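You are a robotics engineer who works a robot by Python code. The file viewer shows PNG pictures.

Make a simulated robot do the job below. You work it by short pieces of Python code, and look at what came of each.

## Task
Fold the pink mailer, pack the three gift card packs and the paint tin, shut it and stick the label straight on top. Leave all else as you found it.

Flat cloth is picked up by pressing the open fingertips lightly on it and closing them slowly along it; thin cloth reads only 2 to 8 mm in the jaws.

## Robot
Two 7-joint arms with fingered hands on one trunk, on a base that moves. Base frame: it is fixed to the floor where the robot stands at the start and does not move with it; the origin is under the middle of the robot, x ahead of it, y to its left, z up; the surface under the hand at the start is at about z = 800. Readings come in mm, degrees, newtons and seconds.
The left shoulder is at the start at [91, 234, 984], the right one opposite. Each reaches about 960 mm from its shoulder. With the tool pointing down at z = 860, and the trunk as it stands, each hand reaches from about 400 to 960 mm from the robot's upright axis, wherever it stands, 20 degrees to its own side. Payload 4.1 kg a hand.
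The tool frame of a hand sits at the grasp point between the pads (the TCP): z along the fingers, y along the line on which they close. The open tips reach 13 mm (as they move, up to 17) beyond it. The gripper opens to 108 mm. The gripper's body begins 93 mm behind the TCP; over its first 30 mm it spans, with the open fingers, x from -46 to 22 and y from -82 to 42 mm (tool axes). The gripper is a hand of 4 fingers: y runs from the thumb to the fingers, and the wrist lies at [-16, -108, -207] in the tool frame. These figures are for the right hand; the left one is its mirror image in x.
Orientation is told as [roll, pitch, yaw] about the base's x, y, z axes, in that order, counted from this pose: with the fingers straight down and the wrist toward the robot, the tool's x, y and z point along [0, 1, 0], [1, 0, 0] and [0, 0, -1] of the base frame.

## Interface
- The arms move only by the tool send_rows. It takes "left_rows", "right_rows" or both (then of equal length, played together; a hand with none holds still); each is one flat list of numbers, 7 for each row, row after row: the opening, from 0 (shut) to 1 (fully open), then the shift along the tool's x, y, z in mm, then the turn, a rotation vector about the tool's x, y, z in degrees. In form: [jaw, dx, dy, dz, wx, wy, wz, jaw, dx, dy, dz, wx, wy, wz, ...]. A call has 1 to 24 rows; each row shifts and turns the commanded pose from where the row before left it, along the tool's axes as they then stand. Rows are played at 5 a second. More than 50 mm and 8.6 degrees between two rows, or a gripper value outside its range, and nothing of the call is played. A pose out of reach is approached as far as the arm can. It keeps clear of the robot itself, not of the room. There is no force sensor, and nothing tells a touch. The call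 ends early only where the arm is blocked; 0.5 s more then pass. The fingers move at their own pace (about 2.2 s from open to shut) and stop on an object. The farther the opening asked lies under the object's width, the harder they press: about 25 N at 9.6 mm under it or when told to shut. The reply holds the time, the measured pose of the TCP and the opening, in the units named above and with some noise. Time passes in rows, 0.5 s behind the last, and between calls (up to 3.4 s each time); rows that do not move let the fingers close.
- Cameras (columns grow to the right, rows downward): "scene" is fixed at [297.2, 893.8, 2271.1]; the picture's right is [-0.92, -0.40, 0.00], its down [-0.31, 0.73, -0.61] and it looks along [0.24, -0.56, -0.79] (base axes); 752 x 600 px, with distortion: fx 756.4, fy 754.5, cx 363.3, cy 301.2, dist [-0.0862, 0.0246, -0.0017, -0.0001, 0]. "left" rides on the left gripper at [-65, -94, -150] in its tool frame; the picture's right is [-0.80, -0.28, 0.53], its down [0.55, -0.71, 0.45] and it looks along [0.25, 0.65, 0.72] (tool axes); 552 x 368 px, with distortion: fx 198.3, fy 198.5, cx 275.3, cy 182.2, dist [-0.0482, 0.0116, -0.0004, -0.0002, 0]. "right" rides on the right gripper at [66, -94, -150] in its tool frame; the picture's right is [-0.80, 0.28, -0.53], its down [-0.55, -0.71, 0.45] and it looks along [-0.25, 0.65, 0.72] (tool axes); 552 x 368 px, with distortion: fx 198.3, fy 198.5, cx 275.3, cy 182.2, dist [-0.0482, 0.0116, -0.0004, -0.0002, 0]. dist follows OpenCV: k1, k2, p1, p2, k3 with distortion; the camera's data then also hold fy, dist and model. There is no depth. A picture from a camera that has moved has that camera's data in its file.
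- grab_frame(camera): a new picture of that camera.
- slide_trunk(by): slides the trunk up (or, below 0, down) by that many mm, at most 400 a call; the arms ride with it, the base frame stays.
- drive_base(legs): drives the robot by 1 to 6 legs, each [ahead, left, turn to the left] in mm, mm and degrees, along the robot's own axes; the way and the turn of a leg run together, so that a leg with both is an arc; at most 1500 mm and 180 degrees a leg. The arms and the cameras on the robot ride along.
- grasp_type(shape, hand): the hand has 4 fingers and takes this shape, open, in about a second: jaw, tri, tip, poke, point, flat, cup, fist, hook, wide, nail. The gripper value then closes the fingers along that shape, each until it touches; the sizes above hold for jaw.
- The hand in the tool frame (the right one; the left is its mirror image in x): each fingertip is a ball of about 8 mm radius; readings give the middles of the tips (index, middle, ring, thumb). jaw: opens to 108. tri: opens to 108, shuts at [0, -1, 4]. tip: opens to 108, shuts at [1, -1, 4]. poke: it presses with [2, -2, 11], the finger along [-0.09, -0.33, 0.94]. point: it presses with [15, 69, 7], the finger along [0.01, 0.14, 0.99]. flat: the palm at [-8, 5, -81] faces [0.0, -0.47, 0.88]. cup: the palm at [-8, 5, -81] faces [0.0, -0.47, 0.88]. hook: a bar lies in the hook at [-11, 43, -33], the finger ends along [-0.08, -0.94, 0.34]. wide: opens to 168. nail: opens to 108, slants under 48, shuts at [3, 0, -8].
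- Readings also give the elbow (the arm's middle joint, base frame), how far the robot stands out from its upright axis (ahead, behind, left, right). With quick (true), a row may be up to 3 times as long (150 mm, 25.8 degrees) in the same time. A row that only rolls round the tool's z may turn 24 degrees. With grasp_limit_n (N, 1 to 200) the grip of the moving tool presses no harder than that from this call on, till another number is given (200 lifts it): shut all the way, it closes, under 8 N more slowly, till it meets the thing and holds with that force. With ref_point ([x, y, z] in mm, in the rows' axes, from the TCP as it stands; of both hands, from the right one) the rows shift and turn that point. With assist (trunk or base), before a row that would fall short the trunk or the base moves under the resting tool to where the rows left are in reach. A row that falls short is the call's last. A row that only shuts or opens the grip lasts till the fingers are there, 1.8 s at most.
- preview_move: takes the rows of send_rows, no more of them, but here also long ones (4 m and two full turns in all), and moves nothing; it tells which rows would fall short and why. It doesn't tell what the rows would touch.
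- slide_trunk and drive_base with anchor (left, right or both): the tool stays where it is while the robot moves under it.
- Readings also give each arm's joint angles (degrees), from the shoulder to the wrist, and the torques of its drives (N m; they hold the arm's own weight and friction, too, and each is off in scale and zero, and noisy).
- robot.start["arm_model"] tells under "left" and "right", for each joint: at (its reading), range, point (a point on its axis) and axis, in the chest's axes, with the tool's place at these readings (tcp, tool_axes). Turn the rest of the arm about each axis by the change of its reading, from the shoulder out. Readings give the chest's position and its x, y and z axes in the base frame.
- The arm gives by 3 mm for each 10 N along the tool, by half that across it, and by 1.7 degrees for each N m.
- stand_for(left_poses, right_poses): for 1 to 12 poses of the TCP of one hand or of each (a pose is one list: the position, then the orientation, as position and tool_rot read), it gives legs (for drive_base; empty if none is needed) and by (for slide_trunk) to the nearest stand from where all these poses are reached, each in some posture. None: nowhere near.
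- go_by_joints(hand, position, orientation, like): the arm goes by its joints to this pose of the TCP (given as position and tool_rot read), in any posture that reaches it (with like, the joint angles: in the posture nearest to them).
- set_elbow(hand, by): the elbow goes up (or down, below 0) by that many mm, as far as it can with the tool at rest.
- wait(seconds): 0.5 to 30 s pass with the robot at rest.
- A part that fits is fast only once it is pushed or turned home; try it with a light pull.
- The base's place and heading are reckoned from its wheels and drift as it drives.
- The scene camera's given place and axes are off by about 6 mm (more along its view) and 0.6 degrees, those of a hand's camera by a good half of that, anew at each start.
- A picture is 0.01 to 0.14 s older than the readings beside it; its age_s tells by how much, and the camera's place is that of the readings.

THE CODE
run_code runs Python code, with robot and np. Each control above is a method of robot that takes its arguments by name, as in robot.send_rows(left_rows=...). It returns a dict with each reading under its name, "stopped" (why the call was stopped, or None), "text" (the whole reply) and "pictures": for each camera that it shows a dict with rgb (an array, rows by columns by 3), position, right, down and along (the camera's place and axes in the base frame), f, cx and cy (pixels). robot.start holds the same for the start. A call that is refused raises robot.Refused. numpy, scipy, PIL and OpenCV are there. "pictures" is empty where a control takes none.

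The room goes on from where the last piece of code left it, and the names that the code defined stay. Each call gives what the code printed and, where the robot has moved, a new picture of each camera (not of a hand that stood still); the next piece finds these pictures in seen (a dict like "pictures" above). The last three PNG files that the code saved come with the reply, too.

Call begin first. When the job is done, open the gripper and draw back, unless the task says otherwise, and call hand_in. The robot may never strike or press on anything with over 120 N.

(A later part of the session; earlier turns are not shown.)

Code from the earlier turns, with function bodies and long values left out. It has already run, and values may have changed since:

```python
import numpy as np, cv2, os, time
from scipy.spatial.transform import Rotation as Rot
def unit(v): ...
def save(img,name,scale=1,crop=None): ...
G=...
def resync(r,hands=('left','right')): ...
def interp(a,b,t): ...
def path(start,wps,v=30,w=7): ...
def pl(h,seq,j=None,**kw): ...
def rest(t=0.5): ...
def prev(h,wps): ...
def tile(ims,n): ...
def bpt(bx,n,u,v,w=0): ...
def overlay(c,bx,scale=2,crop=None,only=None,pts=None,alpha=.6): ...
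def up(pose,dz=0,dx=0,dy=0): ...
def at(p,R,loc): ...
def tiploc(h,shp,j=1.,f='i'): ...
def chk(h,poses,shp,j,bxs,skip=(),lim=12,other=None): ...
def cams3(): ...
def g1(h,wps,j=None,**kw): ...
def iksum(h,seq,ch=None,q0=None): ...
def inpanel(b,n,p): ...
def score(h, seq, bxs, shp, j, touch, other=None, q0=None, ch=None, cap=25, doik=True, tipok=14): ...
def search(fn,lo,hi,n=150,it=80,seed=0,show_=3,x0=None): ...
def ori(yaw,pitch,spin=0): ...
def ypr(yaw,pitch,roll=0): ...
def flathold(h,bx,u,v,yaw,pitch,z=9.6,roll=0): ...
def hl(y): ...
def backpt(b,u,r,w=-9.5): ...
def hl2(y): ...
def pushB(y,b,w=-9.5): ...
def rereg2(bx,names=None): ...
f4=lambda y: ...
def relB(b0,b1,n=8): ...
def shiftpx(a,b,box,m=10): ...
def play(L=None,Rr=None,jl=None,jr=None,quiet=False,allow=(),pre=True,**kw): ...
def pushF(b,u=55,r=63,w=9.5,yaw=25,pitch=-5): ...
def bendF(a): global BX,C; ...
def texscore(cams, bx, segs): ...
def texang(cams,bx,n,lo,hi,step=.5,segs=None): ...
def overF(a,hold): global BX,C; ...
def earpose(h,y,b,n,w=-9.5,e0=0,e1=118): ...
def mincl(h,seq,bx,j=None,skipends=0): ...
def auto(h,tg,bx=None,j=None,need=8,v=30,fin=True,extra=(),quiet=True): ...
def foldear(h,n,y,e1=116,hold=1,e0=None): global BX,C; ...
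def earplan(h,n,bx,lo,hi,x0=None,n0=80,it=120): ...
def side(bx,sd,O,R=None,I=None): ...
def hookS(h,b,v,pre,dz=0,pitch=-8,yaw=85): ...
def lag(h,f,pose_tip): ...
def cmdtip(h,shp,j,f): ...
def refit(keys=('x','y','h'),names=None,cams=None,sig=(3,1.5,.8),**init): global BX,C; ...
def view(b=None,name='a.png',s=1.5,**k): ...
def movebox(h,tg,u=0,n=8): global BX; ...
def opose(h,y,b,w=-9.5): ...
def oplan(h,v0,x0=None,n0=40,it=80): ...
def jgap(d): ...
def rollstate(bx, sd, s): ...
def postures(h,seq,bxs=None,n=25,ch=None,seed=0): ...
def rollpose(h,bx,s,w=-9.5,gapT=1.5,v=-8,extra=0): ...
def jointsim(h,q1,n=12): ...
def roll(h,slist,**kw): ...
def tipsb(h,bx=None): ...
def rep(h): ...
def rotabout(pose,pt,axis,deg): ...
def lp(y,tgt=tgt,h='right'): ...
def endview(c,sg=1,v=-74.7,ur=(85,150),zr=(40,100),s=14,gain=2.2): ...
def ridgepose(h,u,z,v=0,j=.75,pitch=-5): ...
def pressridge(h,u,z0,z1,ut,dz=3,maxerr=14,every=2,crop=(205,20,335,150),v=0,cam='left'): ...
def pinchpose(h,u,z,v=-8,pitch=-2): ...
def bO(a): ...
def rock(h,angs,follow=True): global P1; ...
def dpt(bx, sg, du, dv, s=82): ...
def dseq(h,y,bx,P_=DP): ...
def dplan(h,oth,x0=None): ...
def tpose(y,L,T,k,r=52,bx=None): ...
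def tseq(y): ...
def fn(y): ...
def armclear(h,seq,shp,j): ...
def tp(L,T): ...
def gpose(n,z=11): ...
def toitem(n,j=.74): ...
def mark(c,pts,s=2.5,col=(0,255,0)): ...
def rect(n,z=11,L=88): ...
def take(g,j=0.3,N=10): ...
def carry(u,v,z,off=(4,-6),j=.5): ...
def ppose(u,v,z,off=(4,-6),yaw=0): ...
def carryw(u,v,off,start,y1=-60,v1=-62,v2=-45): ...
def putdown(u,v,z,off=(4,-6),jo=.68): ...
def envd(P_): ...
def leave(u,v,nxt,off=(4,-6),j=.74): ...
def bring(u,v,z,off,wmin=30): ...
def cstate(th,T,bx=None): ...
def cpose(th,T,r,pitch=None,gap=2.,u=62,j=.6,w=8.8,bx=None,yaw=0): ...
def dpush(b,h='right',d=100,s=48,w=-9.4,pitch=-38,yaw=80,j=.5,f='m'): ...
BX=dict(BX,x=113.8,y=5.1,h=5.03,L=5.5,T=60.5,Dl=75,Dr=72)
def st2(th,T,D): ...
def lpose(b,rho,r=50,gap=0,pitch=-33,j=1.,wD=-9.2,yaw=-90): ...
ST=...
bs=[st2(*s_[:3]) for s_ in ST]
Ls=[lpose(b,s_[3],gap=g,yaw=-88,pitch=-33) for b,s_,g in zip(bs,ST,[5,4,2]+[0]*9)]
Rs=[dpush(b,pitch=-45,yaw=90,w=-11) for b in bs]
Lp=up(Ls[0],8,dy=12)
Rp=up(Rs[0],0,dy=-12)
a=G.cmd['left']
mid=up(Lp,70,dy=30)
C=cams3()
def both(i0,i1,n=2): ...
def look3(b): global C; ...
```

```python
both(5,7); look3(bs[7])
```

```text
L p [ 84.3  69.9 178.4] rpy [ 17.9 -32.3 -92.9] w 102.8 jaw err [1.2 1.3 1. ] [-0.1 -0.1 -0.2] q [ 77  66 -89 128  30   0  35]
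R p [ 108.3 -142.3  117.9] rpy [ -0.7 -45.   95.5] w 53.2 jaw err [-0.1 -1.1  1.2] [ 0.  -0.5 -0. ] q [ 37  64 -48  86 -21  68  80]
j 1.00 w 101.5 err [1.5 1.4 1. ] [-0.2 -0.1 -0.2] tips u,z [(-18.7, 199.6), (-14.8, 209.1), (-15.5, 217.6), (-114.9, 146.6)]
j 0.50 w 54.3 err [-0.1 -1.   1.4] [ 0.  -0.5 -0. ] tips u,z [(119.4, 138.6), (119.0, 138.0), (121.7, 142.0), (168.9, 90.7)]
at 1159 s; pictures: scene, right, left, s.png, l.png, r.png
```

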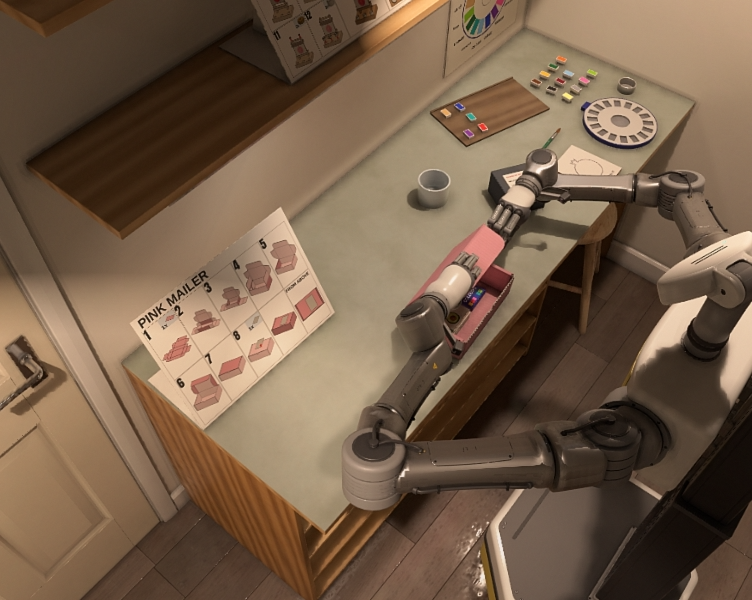

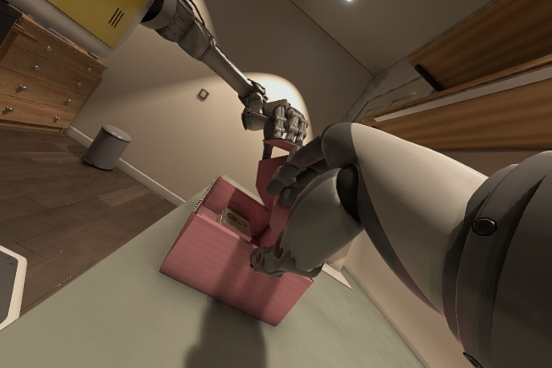

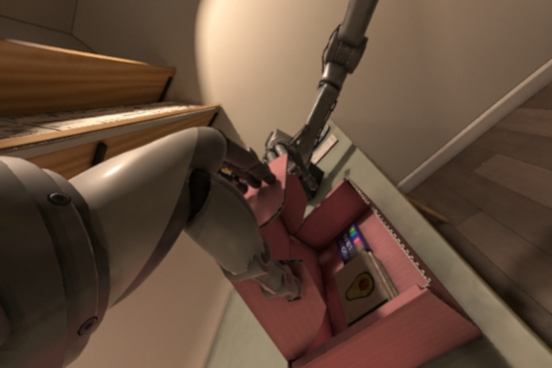

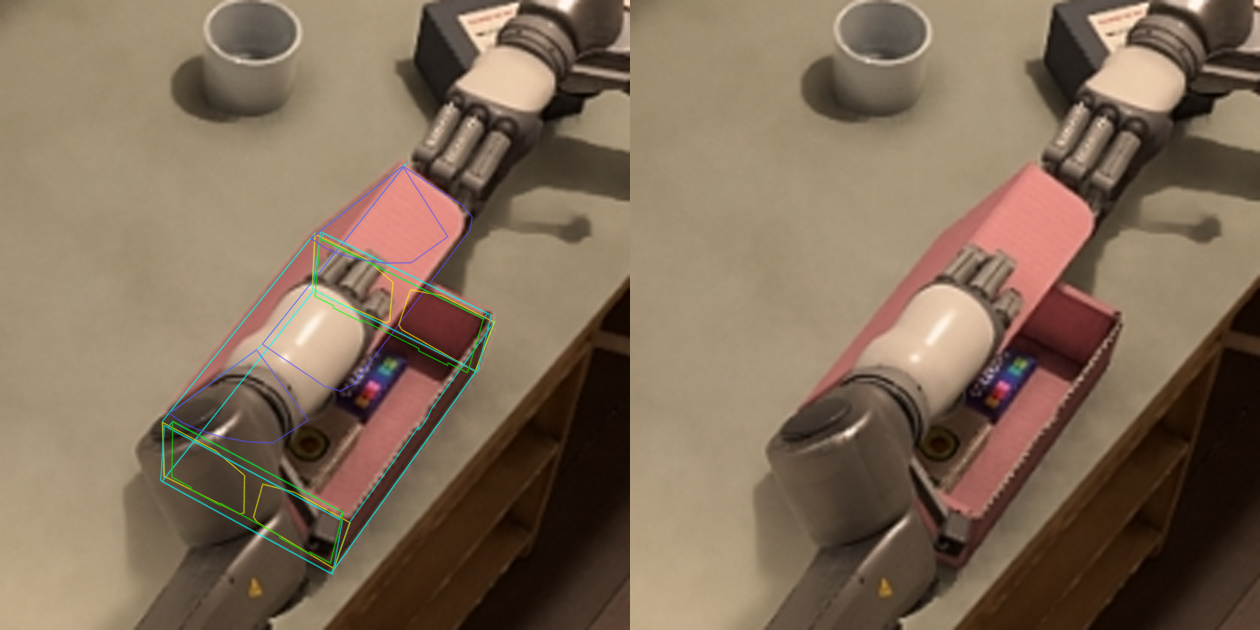

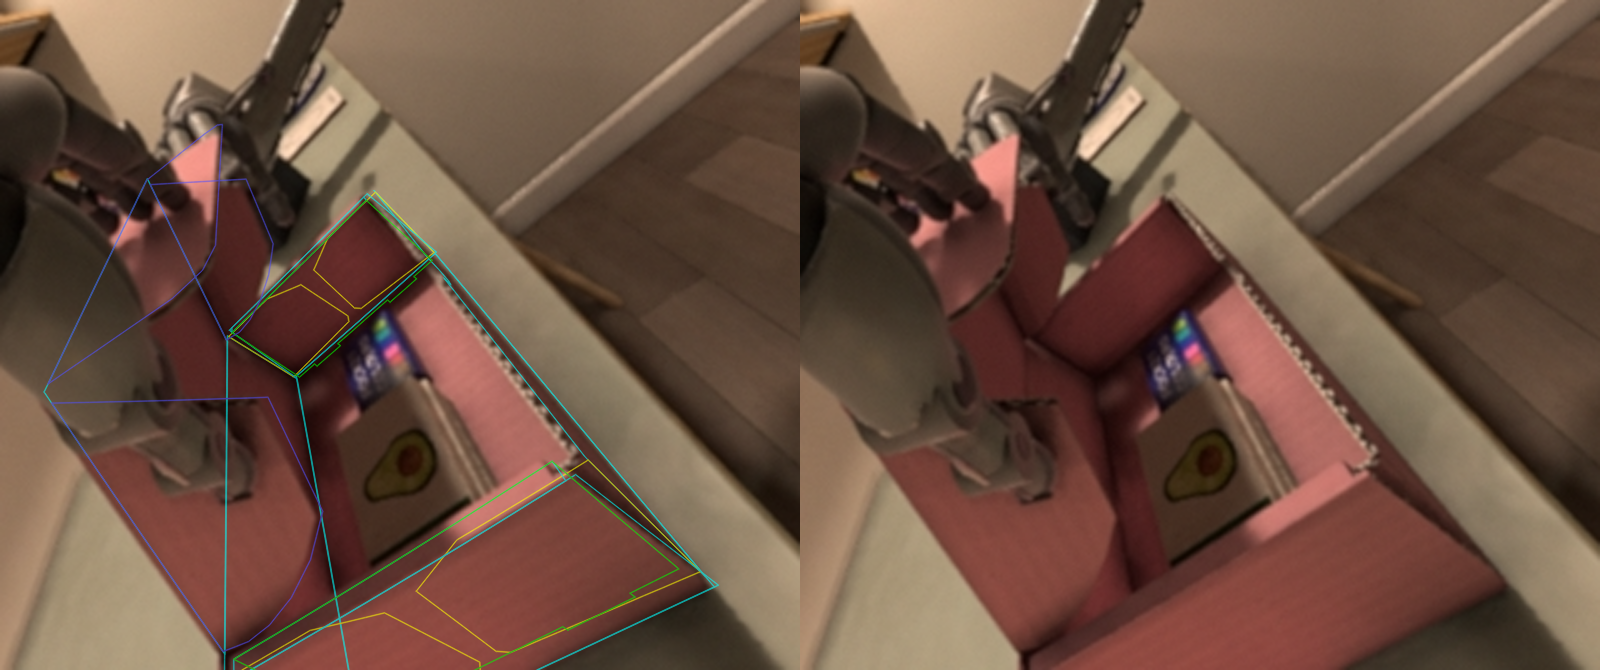

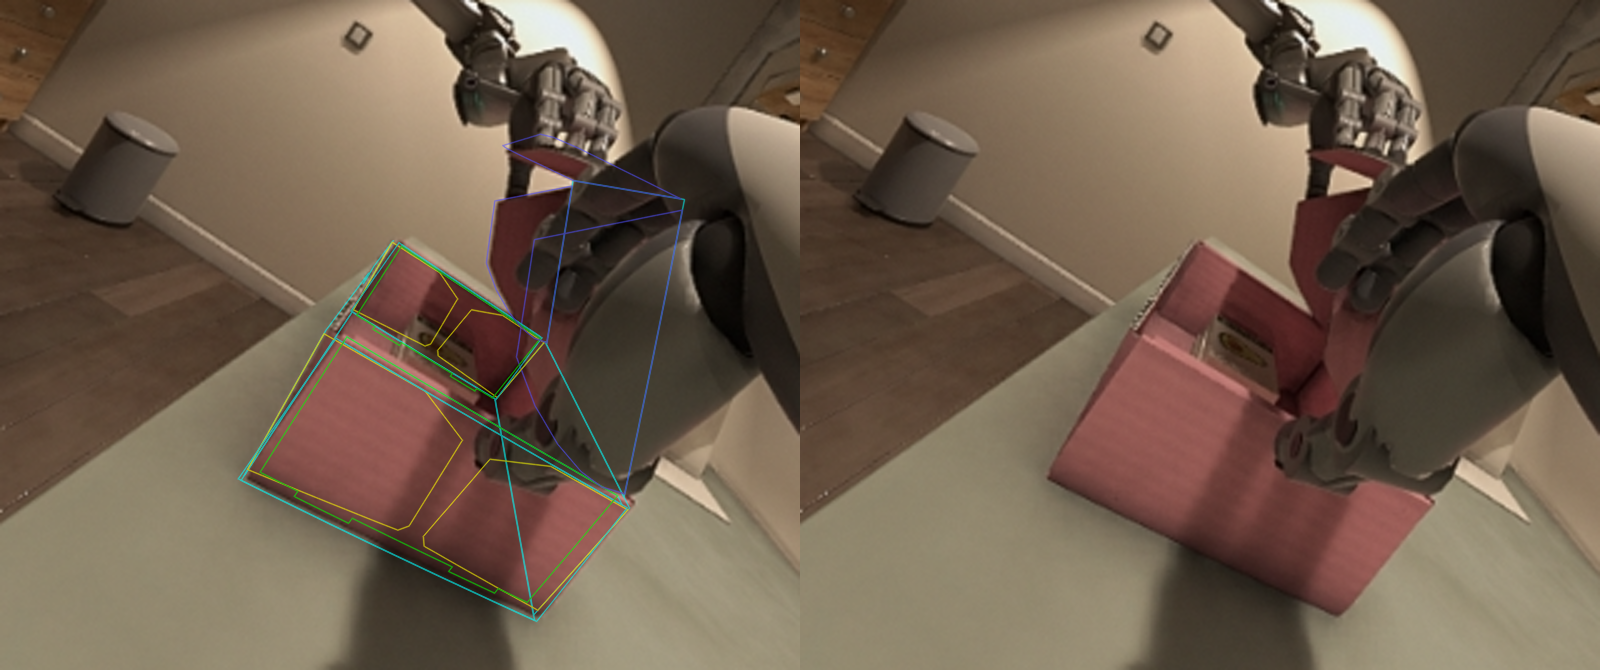

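```python
refit(('x','y','h','L','T'),x=115.5,L=31,T=78,Dl=91,Dr=91)
print({k:round(BX[k],1) for k in ('x','y','h','B','L','T')})
both(8,9); refit(('x','y','h','L','T'),L=48,T=80,Dl=89,Dr=89); look3(BX)
```

```text
('x', 'y', 'h', 'L', 'T') [115.9   6.1   5.   31.   78.4] 2255
{'x': 115.9, 'y': 6.1, 'h': 5.0, 'B': 86.2, 'L': 31.0, 'T': 78.4}
L p [ 52.8  70.5 142. ] rpy [ 30.5 -30.3 -99.3] w 101.8 jaw err [-1.6  2.7  2.3] [-0.2 -0.  -0.1] q [ 60  63 -79 133  16 -10  29]
R p [  94.5 -142.2   93.4] rpy [ -1.  -45.   95.8] w 53.8 jaw err [1.  2.1 5.4] [ 0.1 -0.7  0.1] q [ 34  64 -48  86 -22  68  77]
j 1.00 w 101.8 err [-1.6  2.6  2.2] [-0.2 -0.  -0.2] tips u,z [(-15.5, 165.2), (-15.5, 173.4), (-17.9, 184.1), (-117.5, 113.7)]
j 0.50 w 53.6 err [0.9 2.  5.3] [ 0.1 -0.6  0.2] tips u,z [(119.0, 113.8), (118.3, 114.2), (121.2, 117.3), (168.5, 65.9)]
('x', 'y', 'h', 'L', 'T') [115.8   5.4   4.9  44.7  74.7] 1963
at 1167 s; pictures: scene, right, left, s.png, l.png, r.png
```

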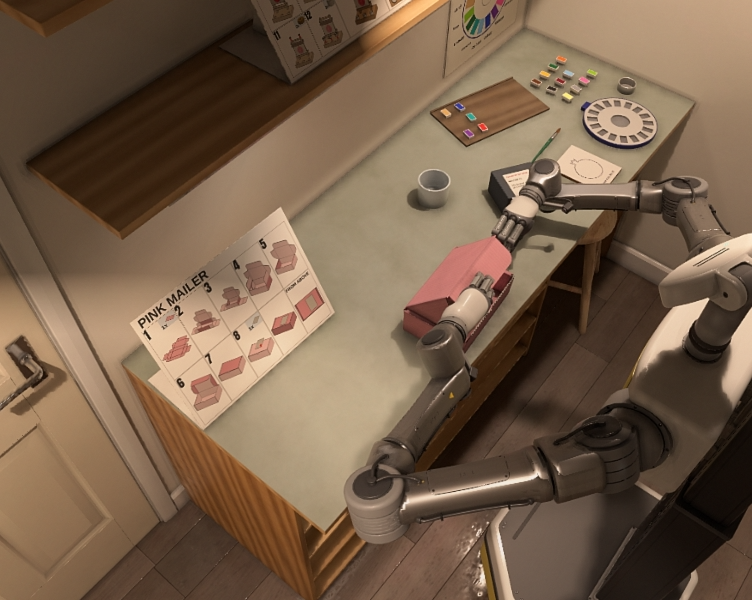

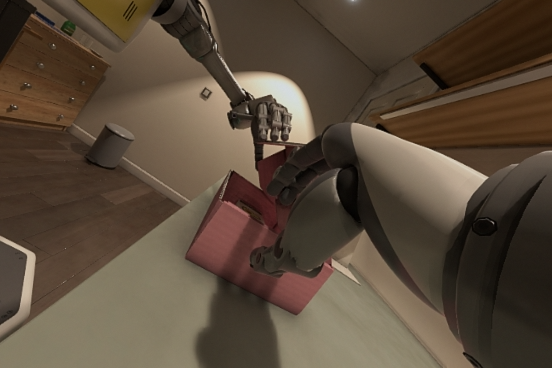

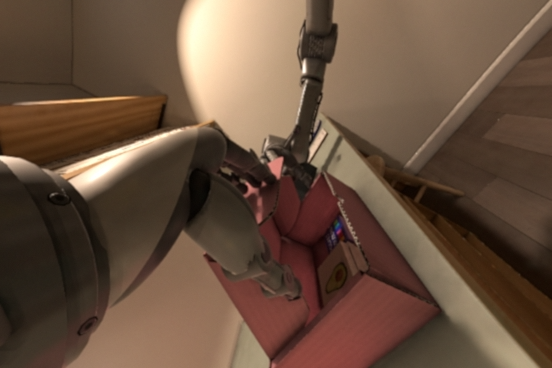

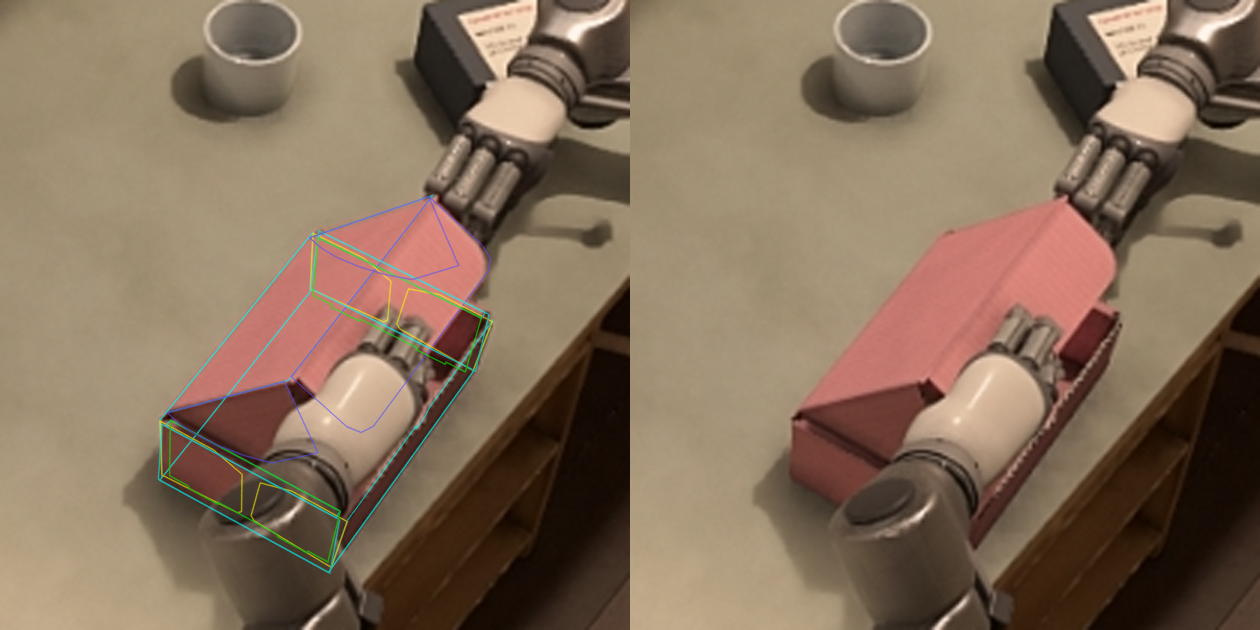

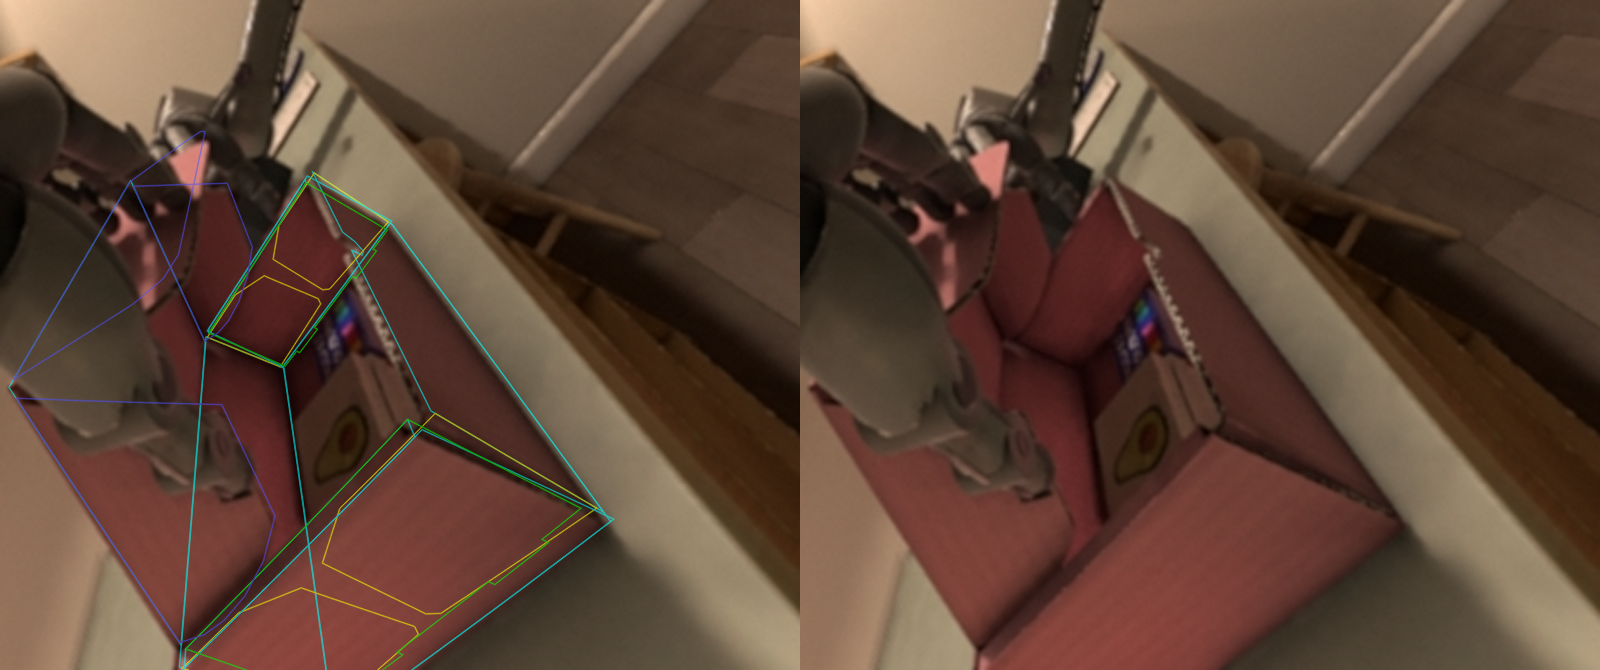

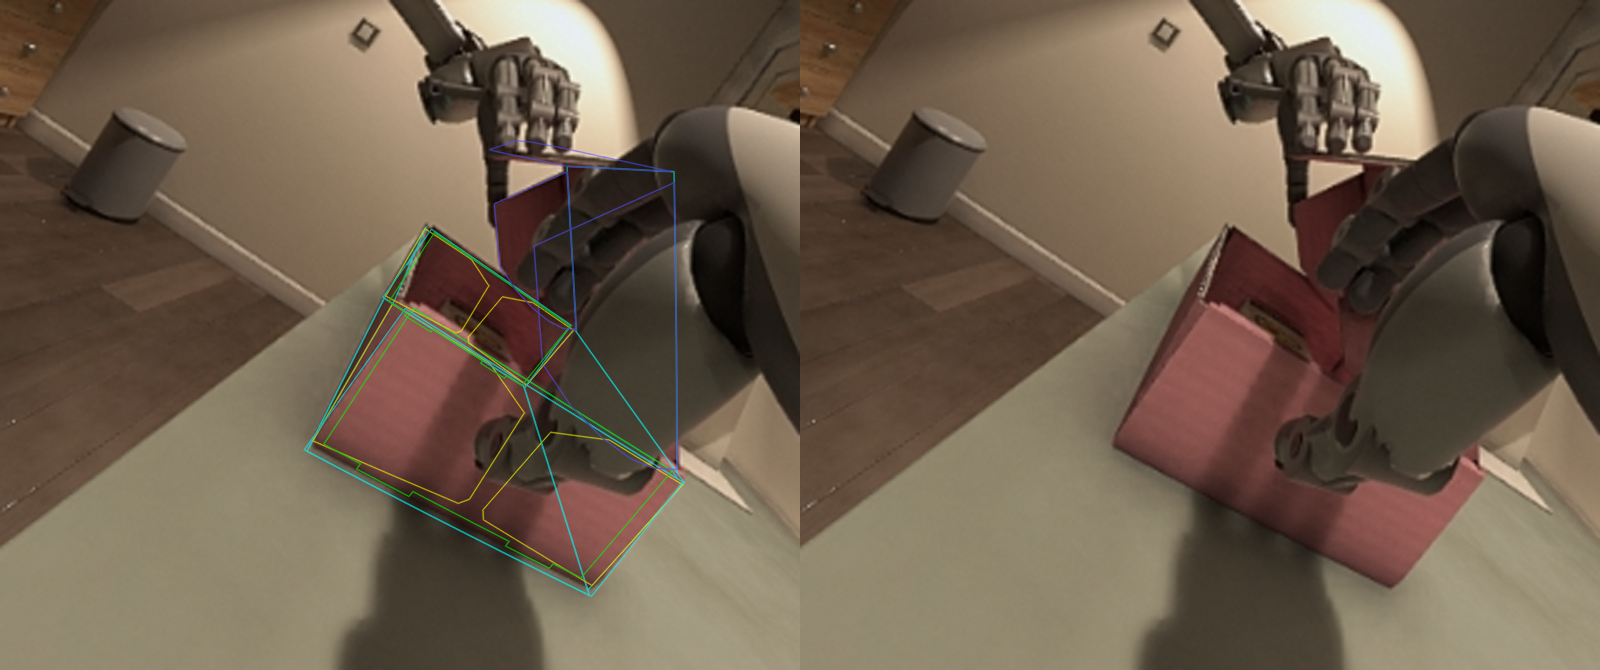

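```python
r_=G.cmd['right']
pl('right',path(r_,[up(r_,15,dy=-12),up(r_,70,dy=-25)],v=15)); resync(rest(.5),['right'])
rest(3)
bA=[st2(50,72,88),st2(56,66,88),st2(60,63,88)]
LA=[lpose(b,rho,yaw=-88,wD=-19) for b,rho in zip(bA,(24,20,17))]
pl('left',path(G.cmd['left'],LA,v=8)); rest(1); rep('left')
refit(('x','y','h','L','T'),L=35,T=63,Dl=88,Dr=88); look3(BX)
```

```text
R p [  93.2 -170.4  158.4] rpy [ -0.3 -45.   95.2] w 53.5 jaw err [-0.3 -1.2  0.4] [ 0.  -0.2 -0. ] q [ 36  70 -45  89 -18  70  82]
L p [ 81.3  79.9 181.5] rpy [ 20.4 -32.  -94.1] w 105.2 jaw err [ 0.4 -0.8 -1.8] [-0.1 -0.2  0. ] q [ 76  68 -88 129  29  -1  34]
j 1.00 w 105.2 err [ 0.4 -0.8 -1.7] [-0.1 -0.2  0. ] tips u,z [(-23.5, 207.6), (-23.1, 213.2), (-25.5, 221.4), (-127.2, 149.6)]
('x', 'y', 'h', 'L', 'T') [117.5   5.2   4.8  37.6  62.2] 2166
at 1178 s; pictures: scene, right, left, s.png, l.png, r.png
```

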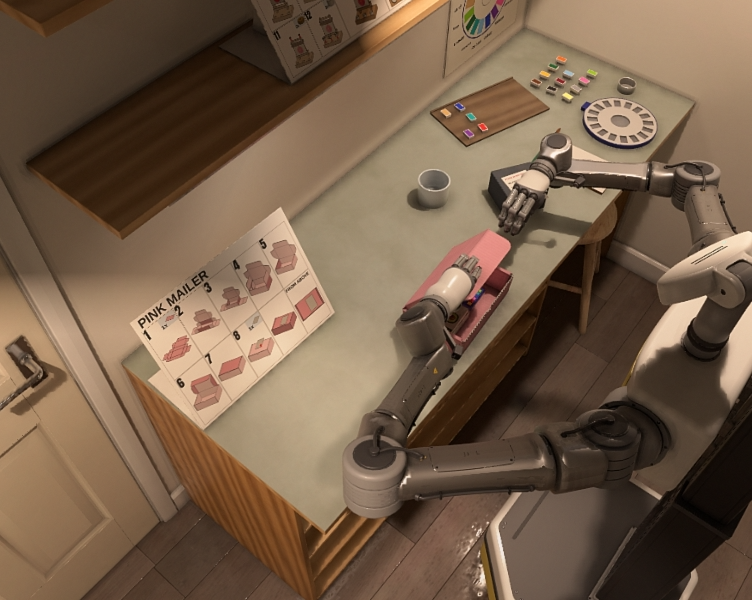

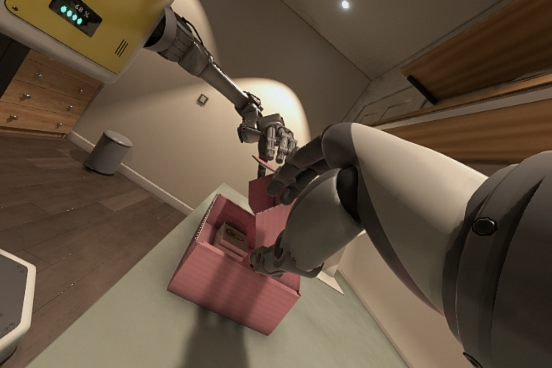

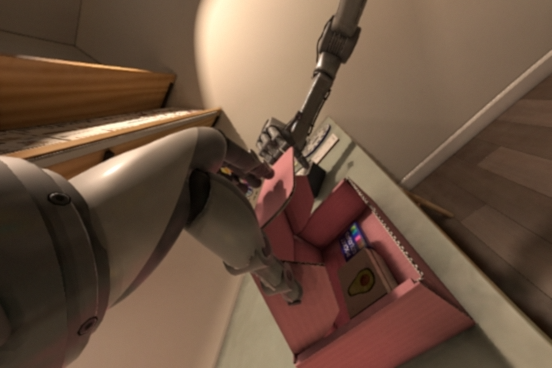

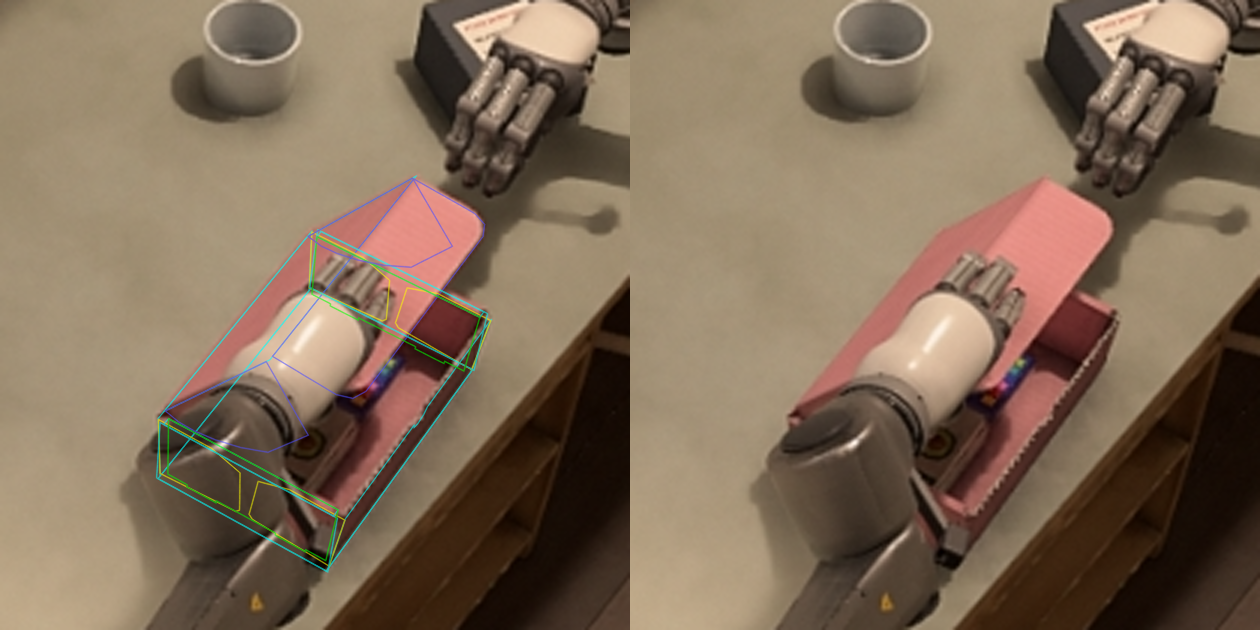

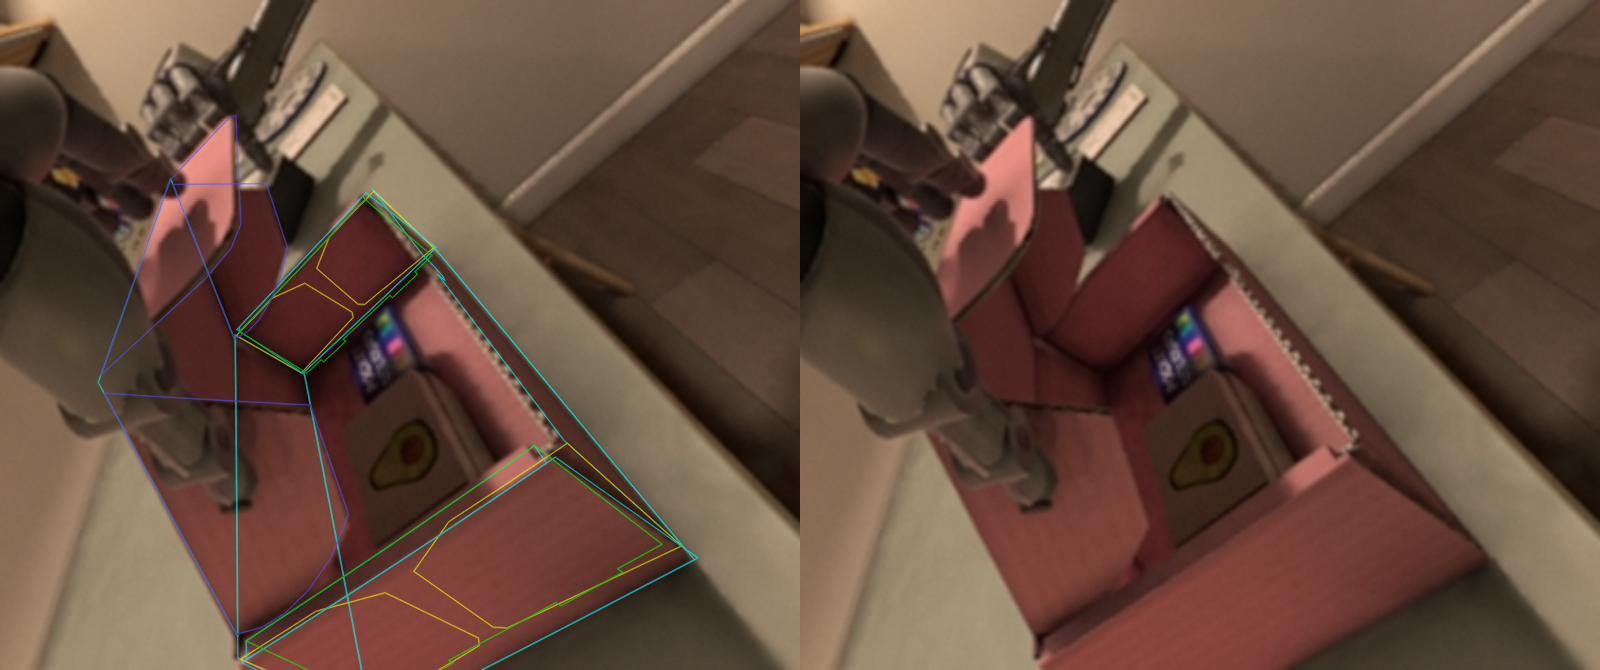

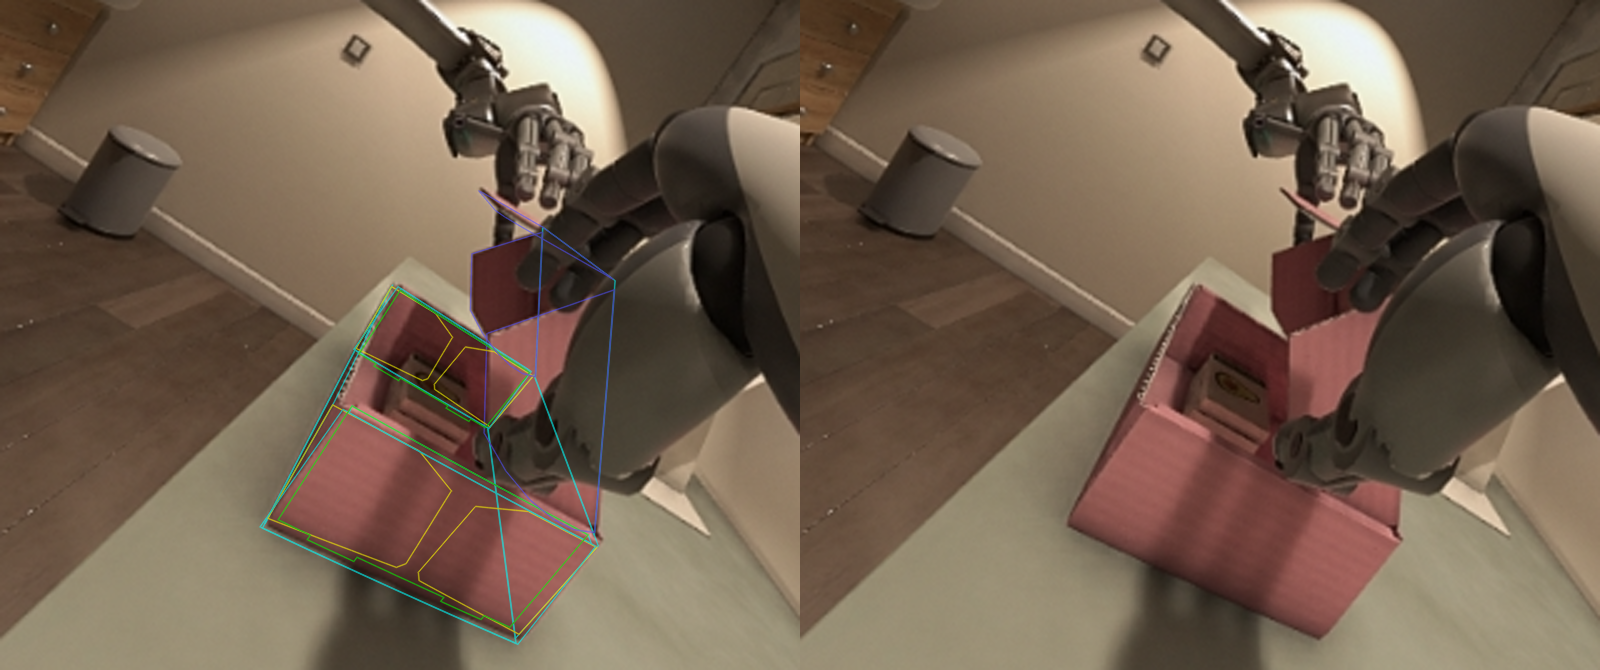

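```python
def backstop(b,u=85,z=52,yaw=75,pitch=-10,tilt=15,w=-9.6,j=.5):
    pt=bpt(b,'B',u,76.7+z,w)
    uax=unit(bpt(b,'base',10,0)-bpt(b,'base',0,0))
    R=Rot.from_rotvec(uax*np.radians(-tilt)).as_matrix()@ypr(b['h']+yaw,pitch)
    return at(pt,R,tiploc('right','jaw',j,'i'))
print(bpt(BX,'B',85,76.7+52,-9.6), BX['L'])
CP=[(56.2,62,53,None),(50,74,52,None),(42,77,51,None),(36,88,49.5,None),(30,97,48.5,None),(26,99,48,None),(22,99,47.5,None)]
def cstate(th,T,bx=None):
    bx=bx or BX
    return dict(bx,L=180-bx['B']-th,T=T,Dl=88,Dr=88)
o=[cpose(th,T,r,p,u=55) for th,T,r,p in CP]; seq=[x[0] for x in o]; bs=[x[1] for x in o]
print([x[2] for x in o])
for yaw,pitch,tilt in ((75,-10,15),(60,-10,15),(60,-20,25),(75,-25,15),(45,0,20),(60,0,10)):
    bp=backstop(BX,yaw=yaw,pitch=pitch,tilt=tilt)
    print(yaw,pitch,tilt,np.round(bp[0]),chk('right',[bp]*len(bs),'jaw',.5,bs,lim=40,other=[('left',p_,'jaw',.6) for p_ in seq]),iksum('right',path(G.cmd['right'],[up(bp,80),bp])))
```

```text
[214.  -71.9  52. ] 37.6354969139701
[np.float64(12.0), np.float64(1.0), np.float64(-7.5), np.float64(-15.0), np.float64(-21.0), np.float64(-24.5), np.float64(-28.0)]
75 -10 15 [ 216. -107.   50.] {'B': (0.8, 'iT', 0), 'L': (5.3, 'i', 0), 'Dr': (20.8, 'i', 0), 'Ir': (22.2, 'iT', 0), 'EBr': (23.0, 'iT', 0), 'Or': (25.7, 'tT', 0), 'Rr': (27.2, 'i', 0), 'table': (35.7, 'tT', 0)} ('ikerr 0 margin 47', [44, 71, -54, 87, -19, 68, 85], [71, 54, -85, 63, -36, 63, 110])
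60 -10 15 [ 207. -107.   52.] {'B': (0.8, 'iT', 0), 'L': (6.1, 'i', 0), 'Dr': (21.0, 'i', 0), 'Or': (21.6, 'tT', 0), 'Ir': (22.2, 'iT', 0), 'EBr': (23.0, 'iT', 0), 'Rr': (27.4, 'i', 0)} ('ikerr 0 margin 42', [42, 72, -53, 89, -18, 66, 85], [77, 61, -96, 77, -35, 45, 123])
60 -20 25 [ 205. -106.   48.] {'B': (0.8, 'iT', 0), 'L': (7.7, 'i', 0), 'Or': (19.1, 'tT', 0), 'Dr': (19.4, 'i', 0), 'EBr': (22.2, 'tT', 0), 'Ir': (22.2, 'iT', 0), 'Rr': (26.5, 'i', 0), 'table': (33.7, 'tT', 0)} ('ikerr 0 margin 45', [42, 71, -53, 88, -18, 66, 85], [73, 60, -94, 74, -26, 48, 120])
75 -25 15 [ 214. -106.   41.] {'B': (0.8, 'iT', 0), 'L': (4.0, 'i', 0), 'Dr': (14.6, 'i', 0), 'table': (18.8, 'tT', 0), 'Or': (20.7, 'tT', 0), 'EBr': (21.3, 'i', 0), 'Rr': (21.8, 'i', 0), 'Ir': (21.8, 'i', 0), 'base': (30.1, 'tT', 0)} ('ikerr 0 margin 48', [44, 70, -54, 86, -18, 67, 85], [61, 55, -76, 66, -27, 59, 100])
45 0 20 [ 201. -104.   62.] {'B': (0.8, 'iT', 0), 'L': (10.1, 'i', 0), 'Or': (13.8, 'tT', 0), 'Rr': (15.1, 'tT', 0), 'EBr': (16.9, 'tT', 0), 'Ir': (20.6, 'tT', 0), 'Dr': (22.3, 'iT', 6), 'T': (38.1, 'body', 0), 'hand': (38.4, 'body-i', 1), 'table': (39.9, 'mT', 0)} ('ikerr 0 margin 24', [42, 72, -52, 90, -18, 66, 85], [95, 56, -118, 77, -35, 44, 145])
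60 0 10 [ 208. -107.   57.] {'B': (0.8, 'iT', 0), 'L': (6.2, 'i', 0), 'Ir': (22.2, 'iT', 0), 'Dr': (22.3, 'iT', 6), 'Or': (22.4, 'tT', 0), 'EBr': (23.0, 'iT', 0), 'Rr': (25.7, 'tT', 0)} ('ikerr 0 margin 38', [42, 72, -53, 89, -19, 66, 85], [84, 59, -101, 77, -42, 46, 130])
at 1178 s; pictures: none, as the robot has not moved
```

```python
CP=[(56.2,62,53,0),(50,74,52,0),(42,77,51,None),(36,88,49.5,None),(30,97,48.5,None),(26,99,48,None),(22,99,47.5,None)]
o=[cpose(th,T,r,p,u=55) for th,T,r,p in CP]; seq=[x[0] for x in o]; bs=[x[1] for x in o]
bp=backstop(BX,yaw=65,pitch=-12,tilt=18,w=-10.5)
resync(G.last,['left'])
a=G.cmd['left']; pre0=up(seq[0],15)
# right first: up, behind, down
r_=G.cmd['right']
g1('right',[up(r_,0,dx=40,dy=-25),up(bp,90,dx=20,dy=-10),up(bp,5,dx=12)],lim=4)
g1('left',[up(a,60,dy=15),up(pre0,50),pre0],j=.6)
print(prev('left',seq),iksum('left',seq)); print(armclear('left',seq,'jaw',.6))
refit(('x','y','h','L','T')); look3(BX)
```

```text
R p [ 223.8 -105.6   56.4] rpy [16.4 -3.9 67.4] w 53.5 jaw err [0. 0. 0.] [0. 0. 0.] q [ 67  55 -75  66 -46  60 125]
Traceback (most recent call last):
  File "code210", line 9, in <module>
    g1('left',[up(a,60,dy=15),up(pre0,50),pre0],j=.6)
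    ~~^^^^^^^^^^^^^^^^^^^^^^^^^^^^^^^^^^^^^^^^^^^^^^^
  File "code38", line 22, in g1
    def g1(h,wps,j=None,**kw): return go(L=wps,jl=j,**kw) if h=='left' else go(Rr=wps,jr=j,**kw)
                                      ~~^^^^^^^^^^^^^^^^^
  File "code38", line 18, in go
    if bad: raise RuntimeError('%s clearance %s of %d'%(h,bad,len(s)))
            ^^^^^^^^^^^^^^^^^^^^^^^^^^^^^^^^^^^^^^^^^^^^^^^^^^^^^^^^^^
RuntimeError: left clearance {'Dl': (0.6, 'tT', 0)} of 20
at 1182 s; pictures: scene, right
```

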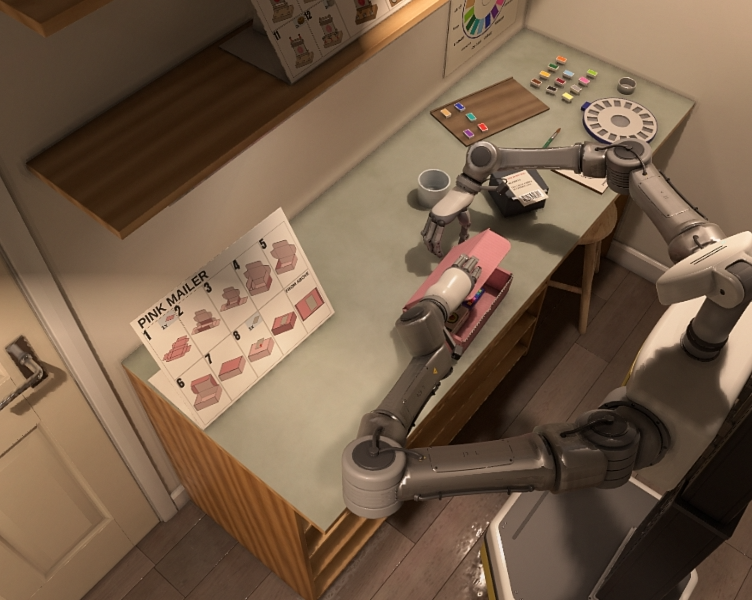

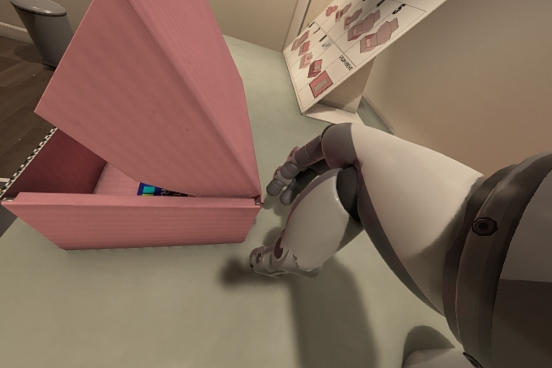

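```python
a=G.cmd['left']
g1('left',[up(a,70,dy=15)])
g1('left',[up(pre0,50),pre0],j=.6)
print(prev('left',seq),iksum('left',seq)); print(armclear('left',seq,'jaw',.6))
refit(('x','y','h','L','T'))
def look3(b,sl=2,sr=2):
    global C
    C=cams3()
    save(tile([overlay(C[0],b,3,(350,170,560,380)),cv2.resize(C[0]['rgb'][170:380,350:560],None,fx=3,fy=3,interpolation=cv2.INTER_CUBIC)],2),'s.png')
    save(overlay(C[1],b,2),'l.png'); save(overlay(C[2],b,2),'r.png')
look3(BX)
```

```text
L p [ 81.3  97.2 252.8] rpy [ 20.5 -32.  -94.1] w 105.2 jaw err [0. 0. 0.] [0. 0. 0.] q [ 91  74 -96 131  33   5  39]
L p [105.6 -54.3 217.4] rpy [-0.1  0.2  5.1] w 66.7 jaw err [0. 0. 0.] [0. 0. 0.] q [103  25 -78 114  68 -96 114]
every row is in reach ('ikerr 0 margin 14', [115, 26, -92, 114, 73, -80, 119], [109, 11, -110, 122, 42, -101, 148])
[96, 98, 106, 109, 107, 108, 110]
('x', 'y', 'h', 'L', 'T') [120.    6.    5.3  37.3  61.6] 1452
at 1190 s; pictures: scene, left, s.png, l.png, r.png
```

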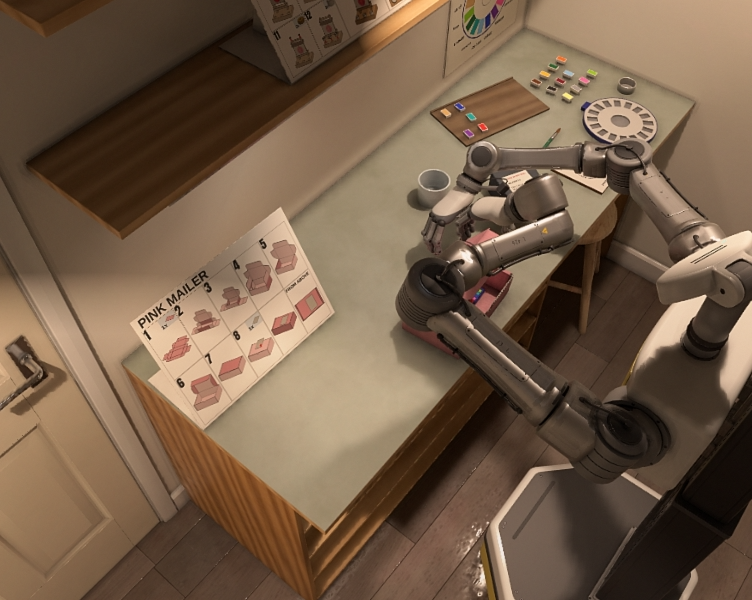

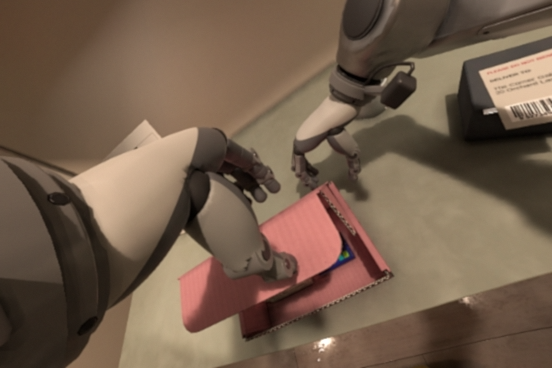

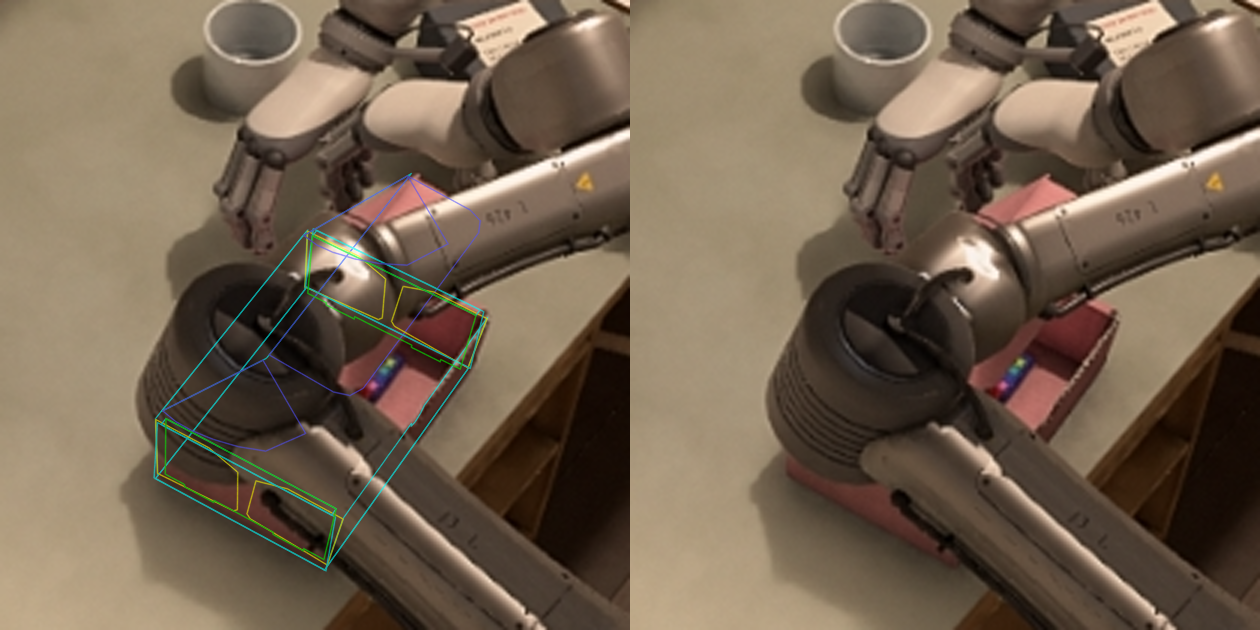

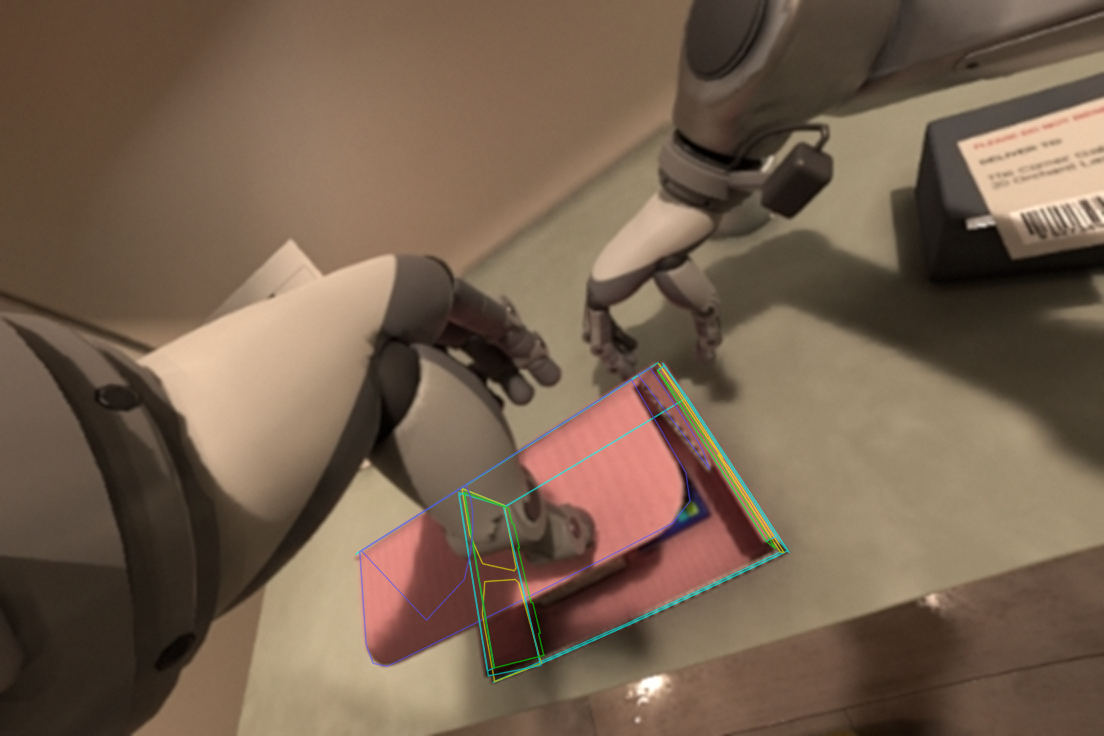

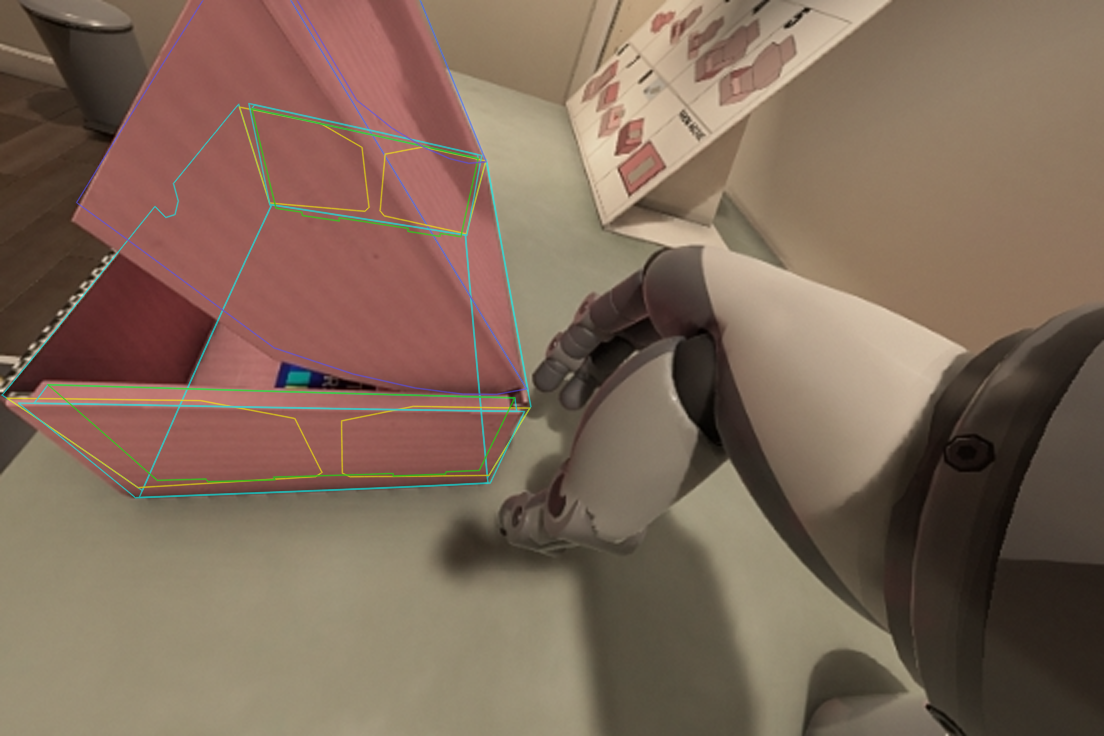

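```python
BX=dict(BX,x=118,y=5.4,h=4.9,L=37.5,T=62)
o=[cpose(th,T,r,p,u=55) for th,T,r,p in CP]; seq=[x[0] for x in o]; bs=[x[1] for x in o]
bp=backstop(BX,yaw=65,pitch=-12,tilt=18,w=-9.4)
pl('right',path(G.cmd['right'],[up(bp,dx=3),bp],v=5)); rest(.5); rep('right')
pl('left',path(G.cmd['left'],seq[:4],v=6)); rest(.5); rep('left'); rep('right')
look3(bs[3])
```

```text
R p [ 209.9 -108.5   50.2] rpy [16.2 -4.4 67.9] w 53.5 jaw err [-0.1 -1.6 -0.4] [ 0.3 -0.2  0.3] q [ 66  57 -75  70 -47  58 125]
j 0.50 w 53.5 err [ 0.1 -1.4 -0.4] [ 0.3 -0.2  0.3] tips u,z [(86.7, 50.6), (93.7, 45.2), (101.3, 44.7), (152.9, 43.2)]
L p [ 81.4 -57.2 144.2] rpy [  0.1 -15.    4.7] w 66.7 jaw err [-1.7 -0.8  3.4] [ 0.1  0.  -0.2] q [ 100   19  -91  122   48 -103  129]
j 0.60 w 66.5 err [-1.6 -0.9  3.5] [ 0.1  0.  -0.2] tips u,z [(68.4, 149.3), (49.5, 149.2), (31.1, 153.2), (55.6, 129.7)]
j 0.50 w 53.5 err [ 0.  -1.3 -0.3] [ 0.3 -0.2  0.3] tips u,z [(86.6, 50.7), (93.6, 45.3), (101.2, 44.8), (152.8, 43.3)]
at 1196 s; pictures: scene, right, left, s.png, l.png, r.png
```

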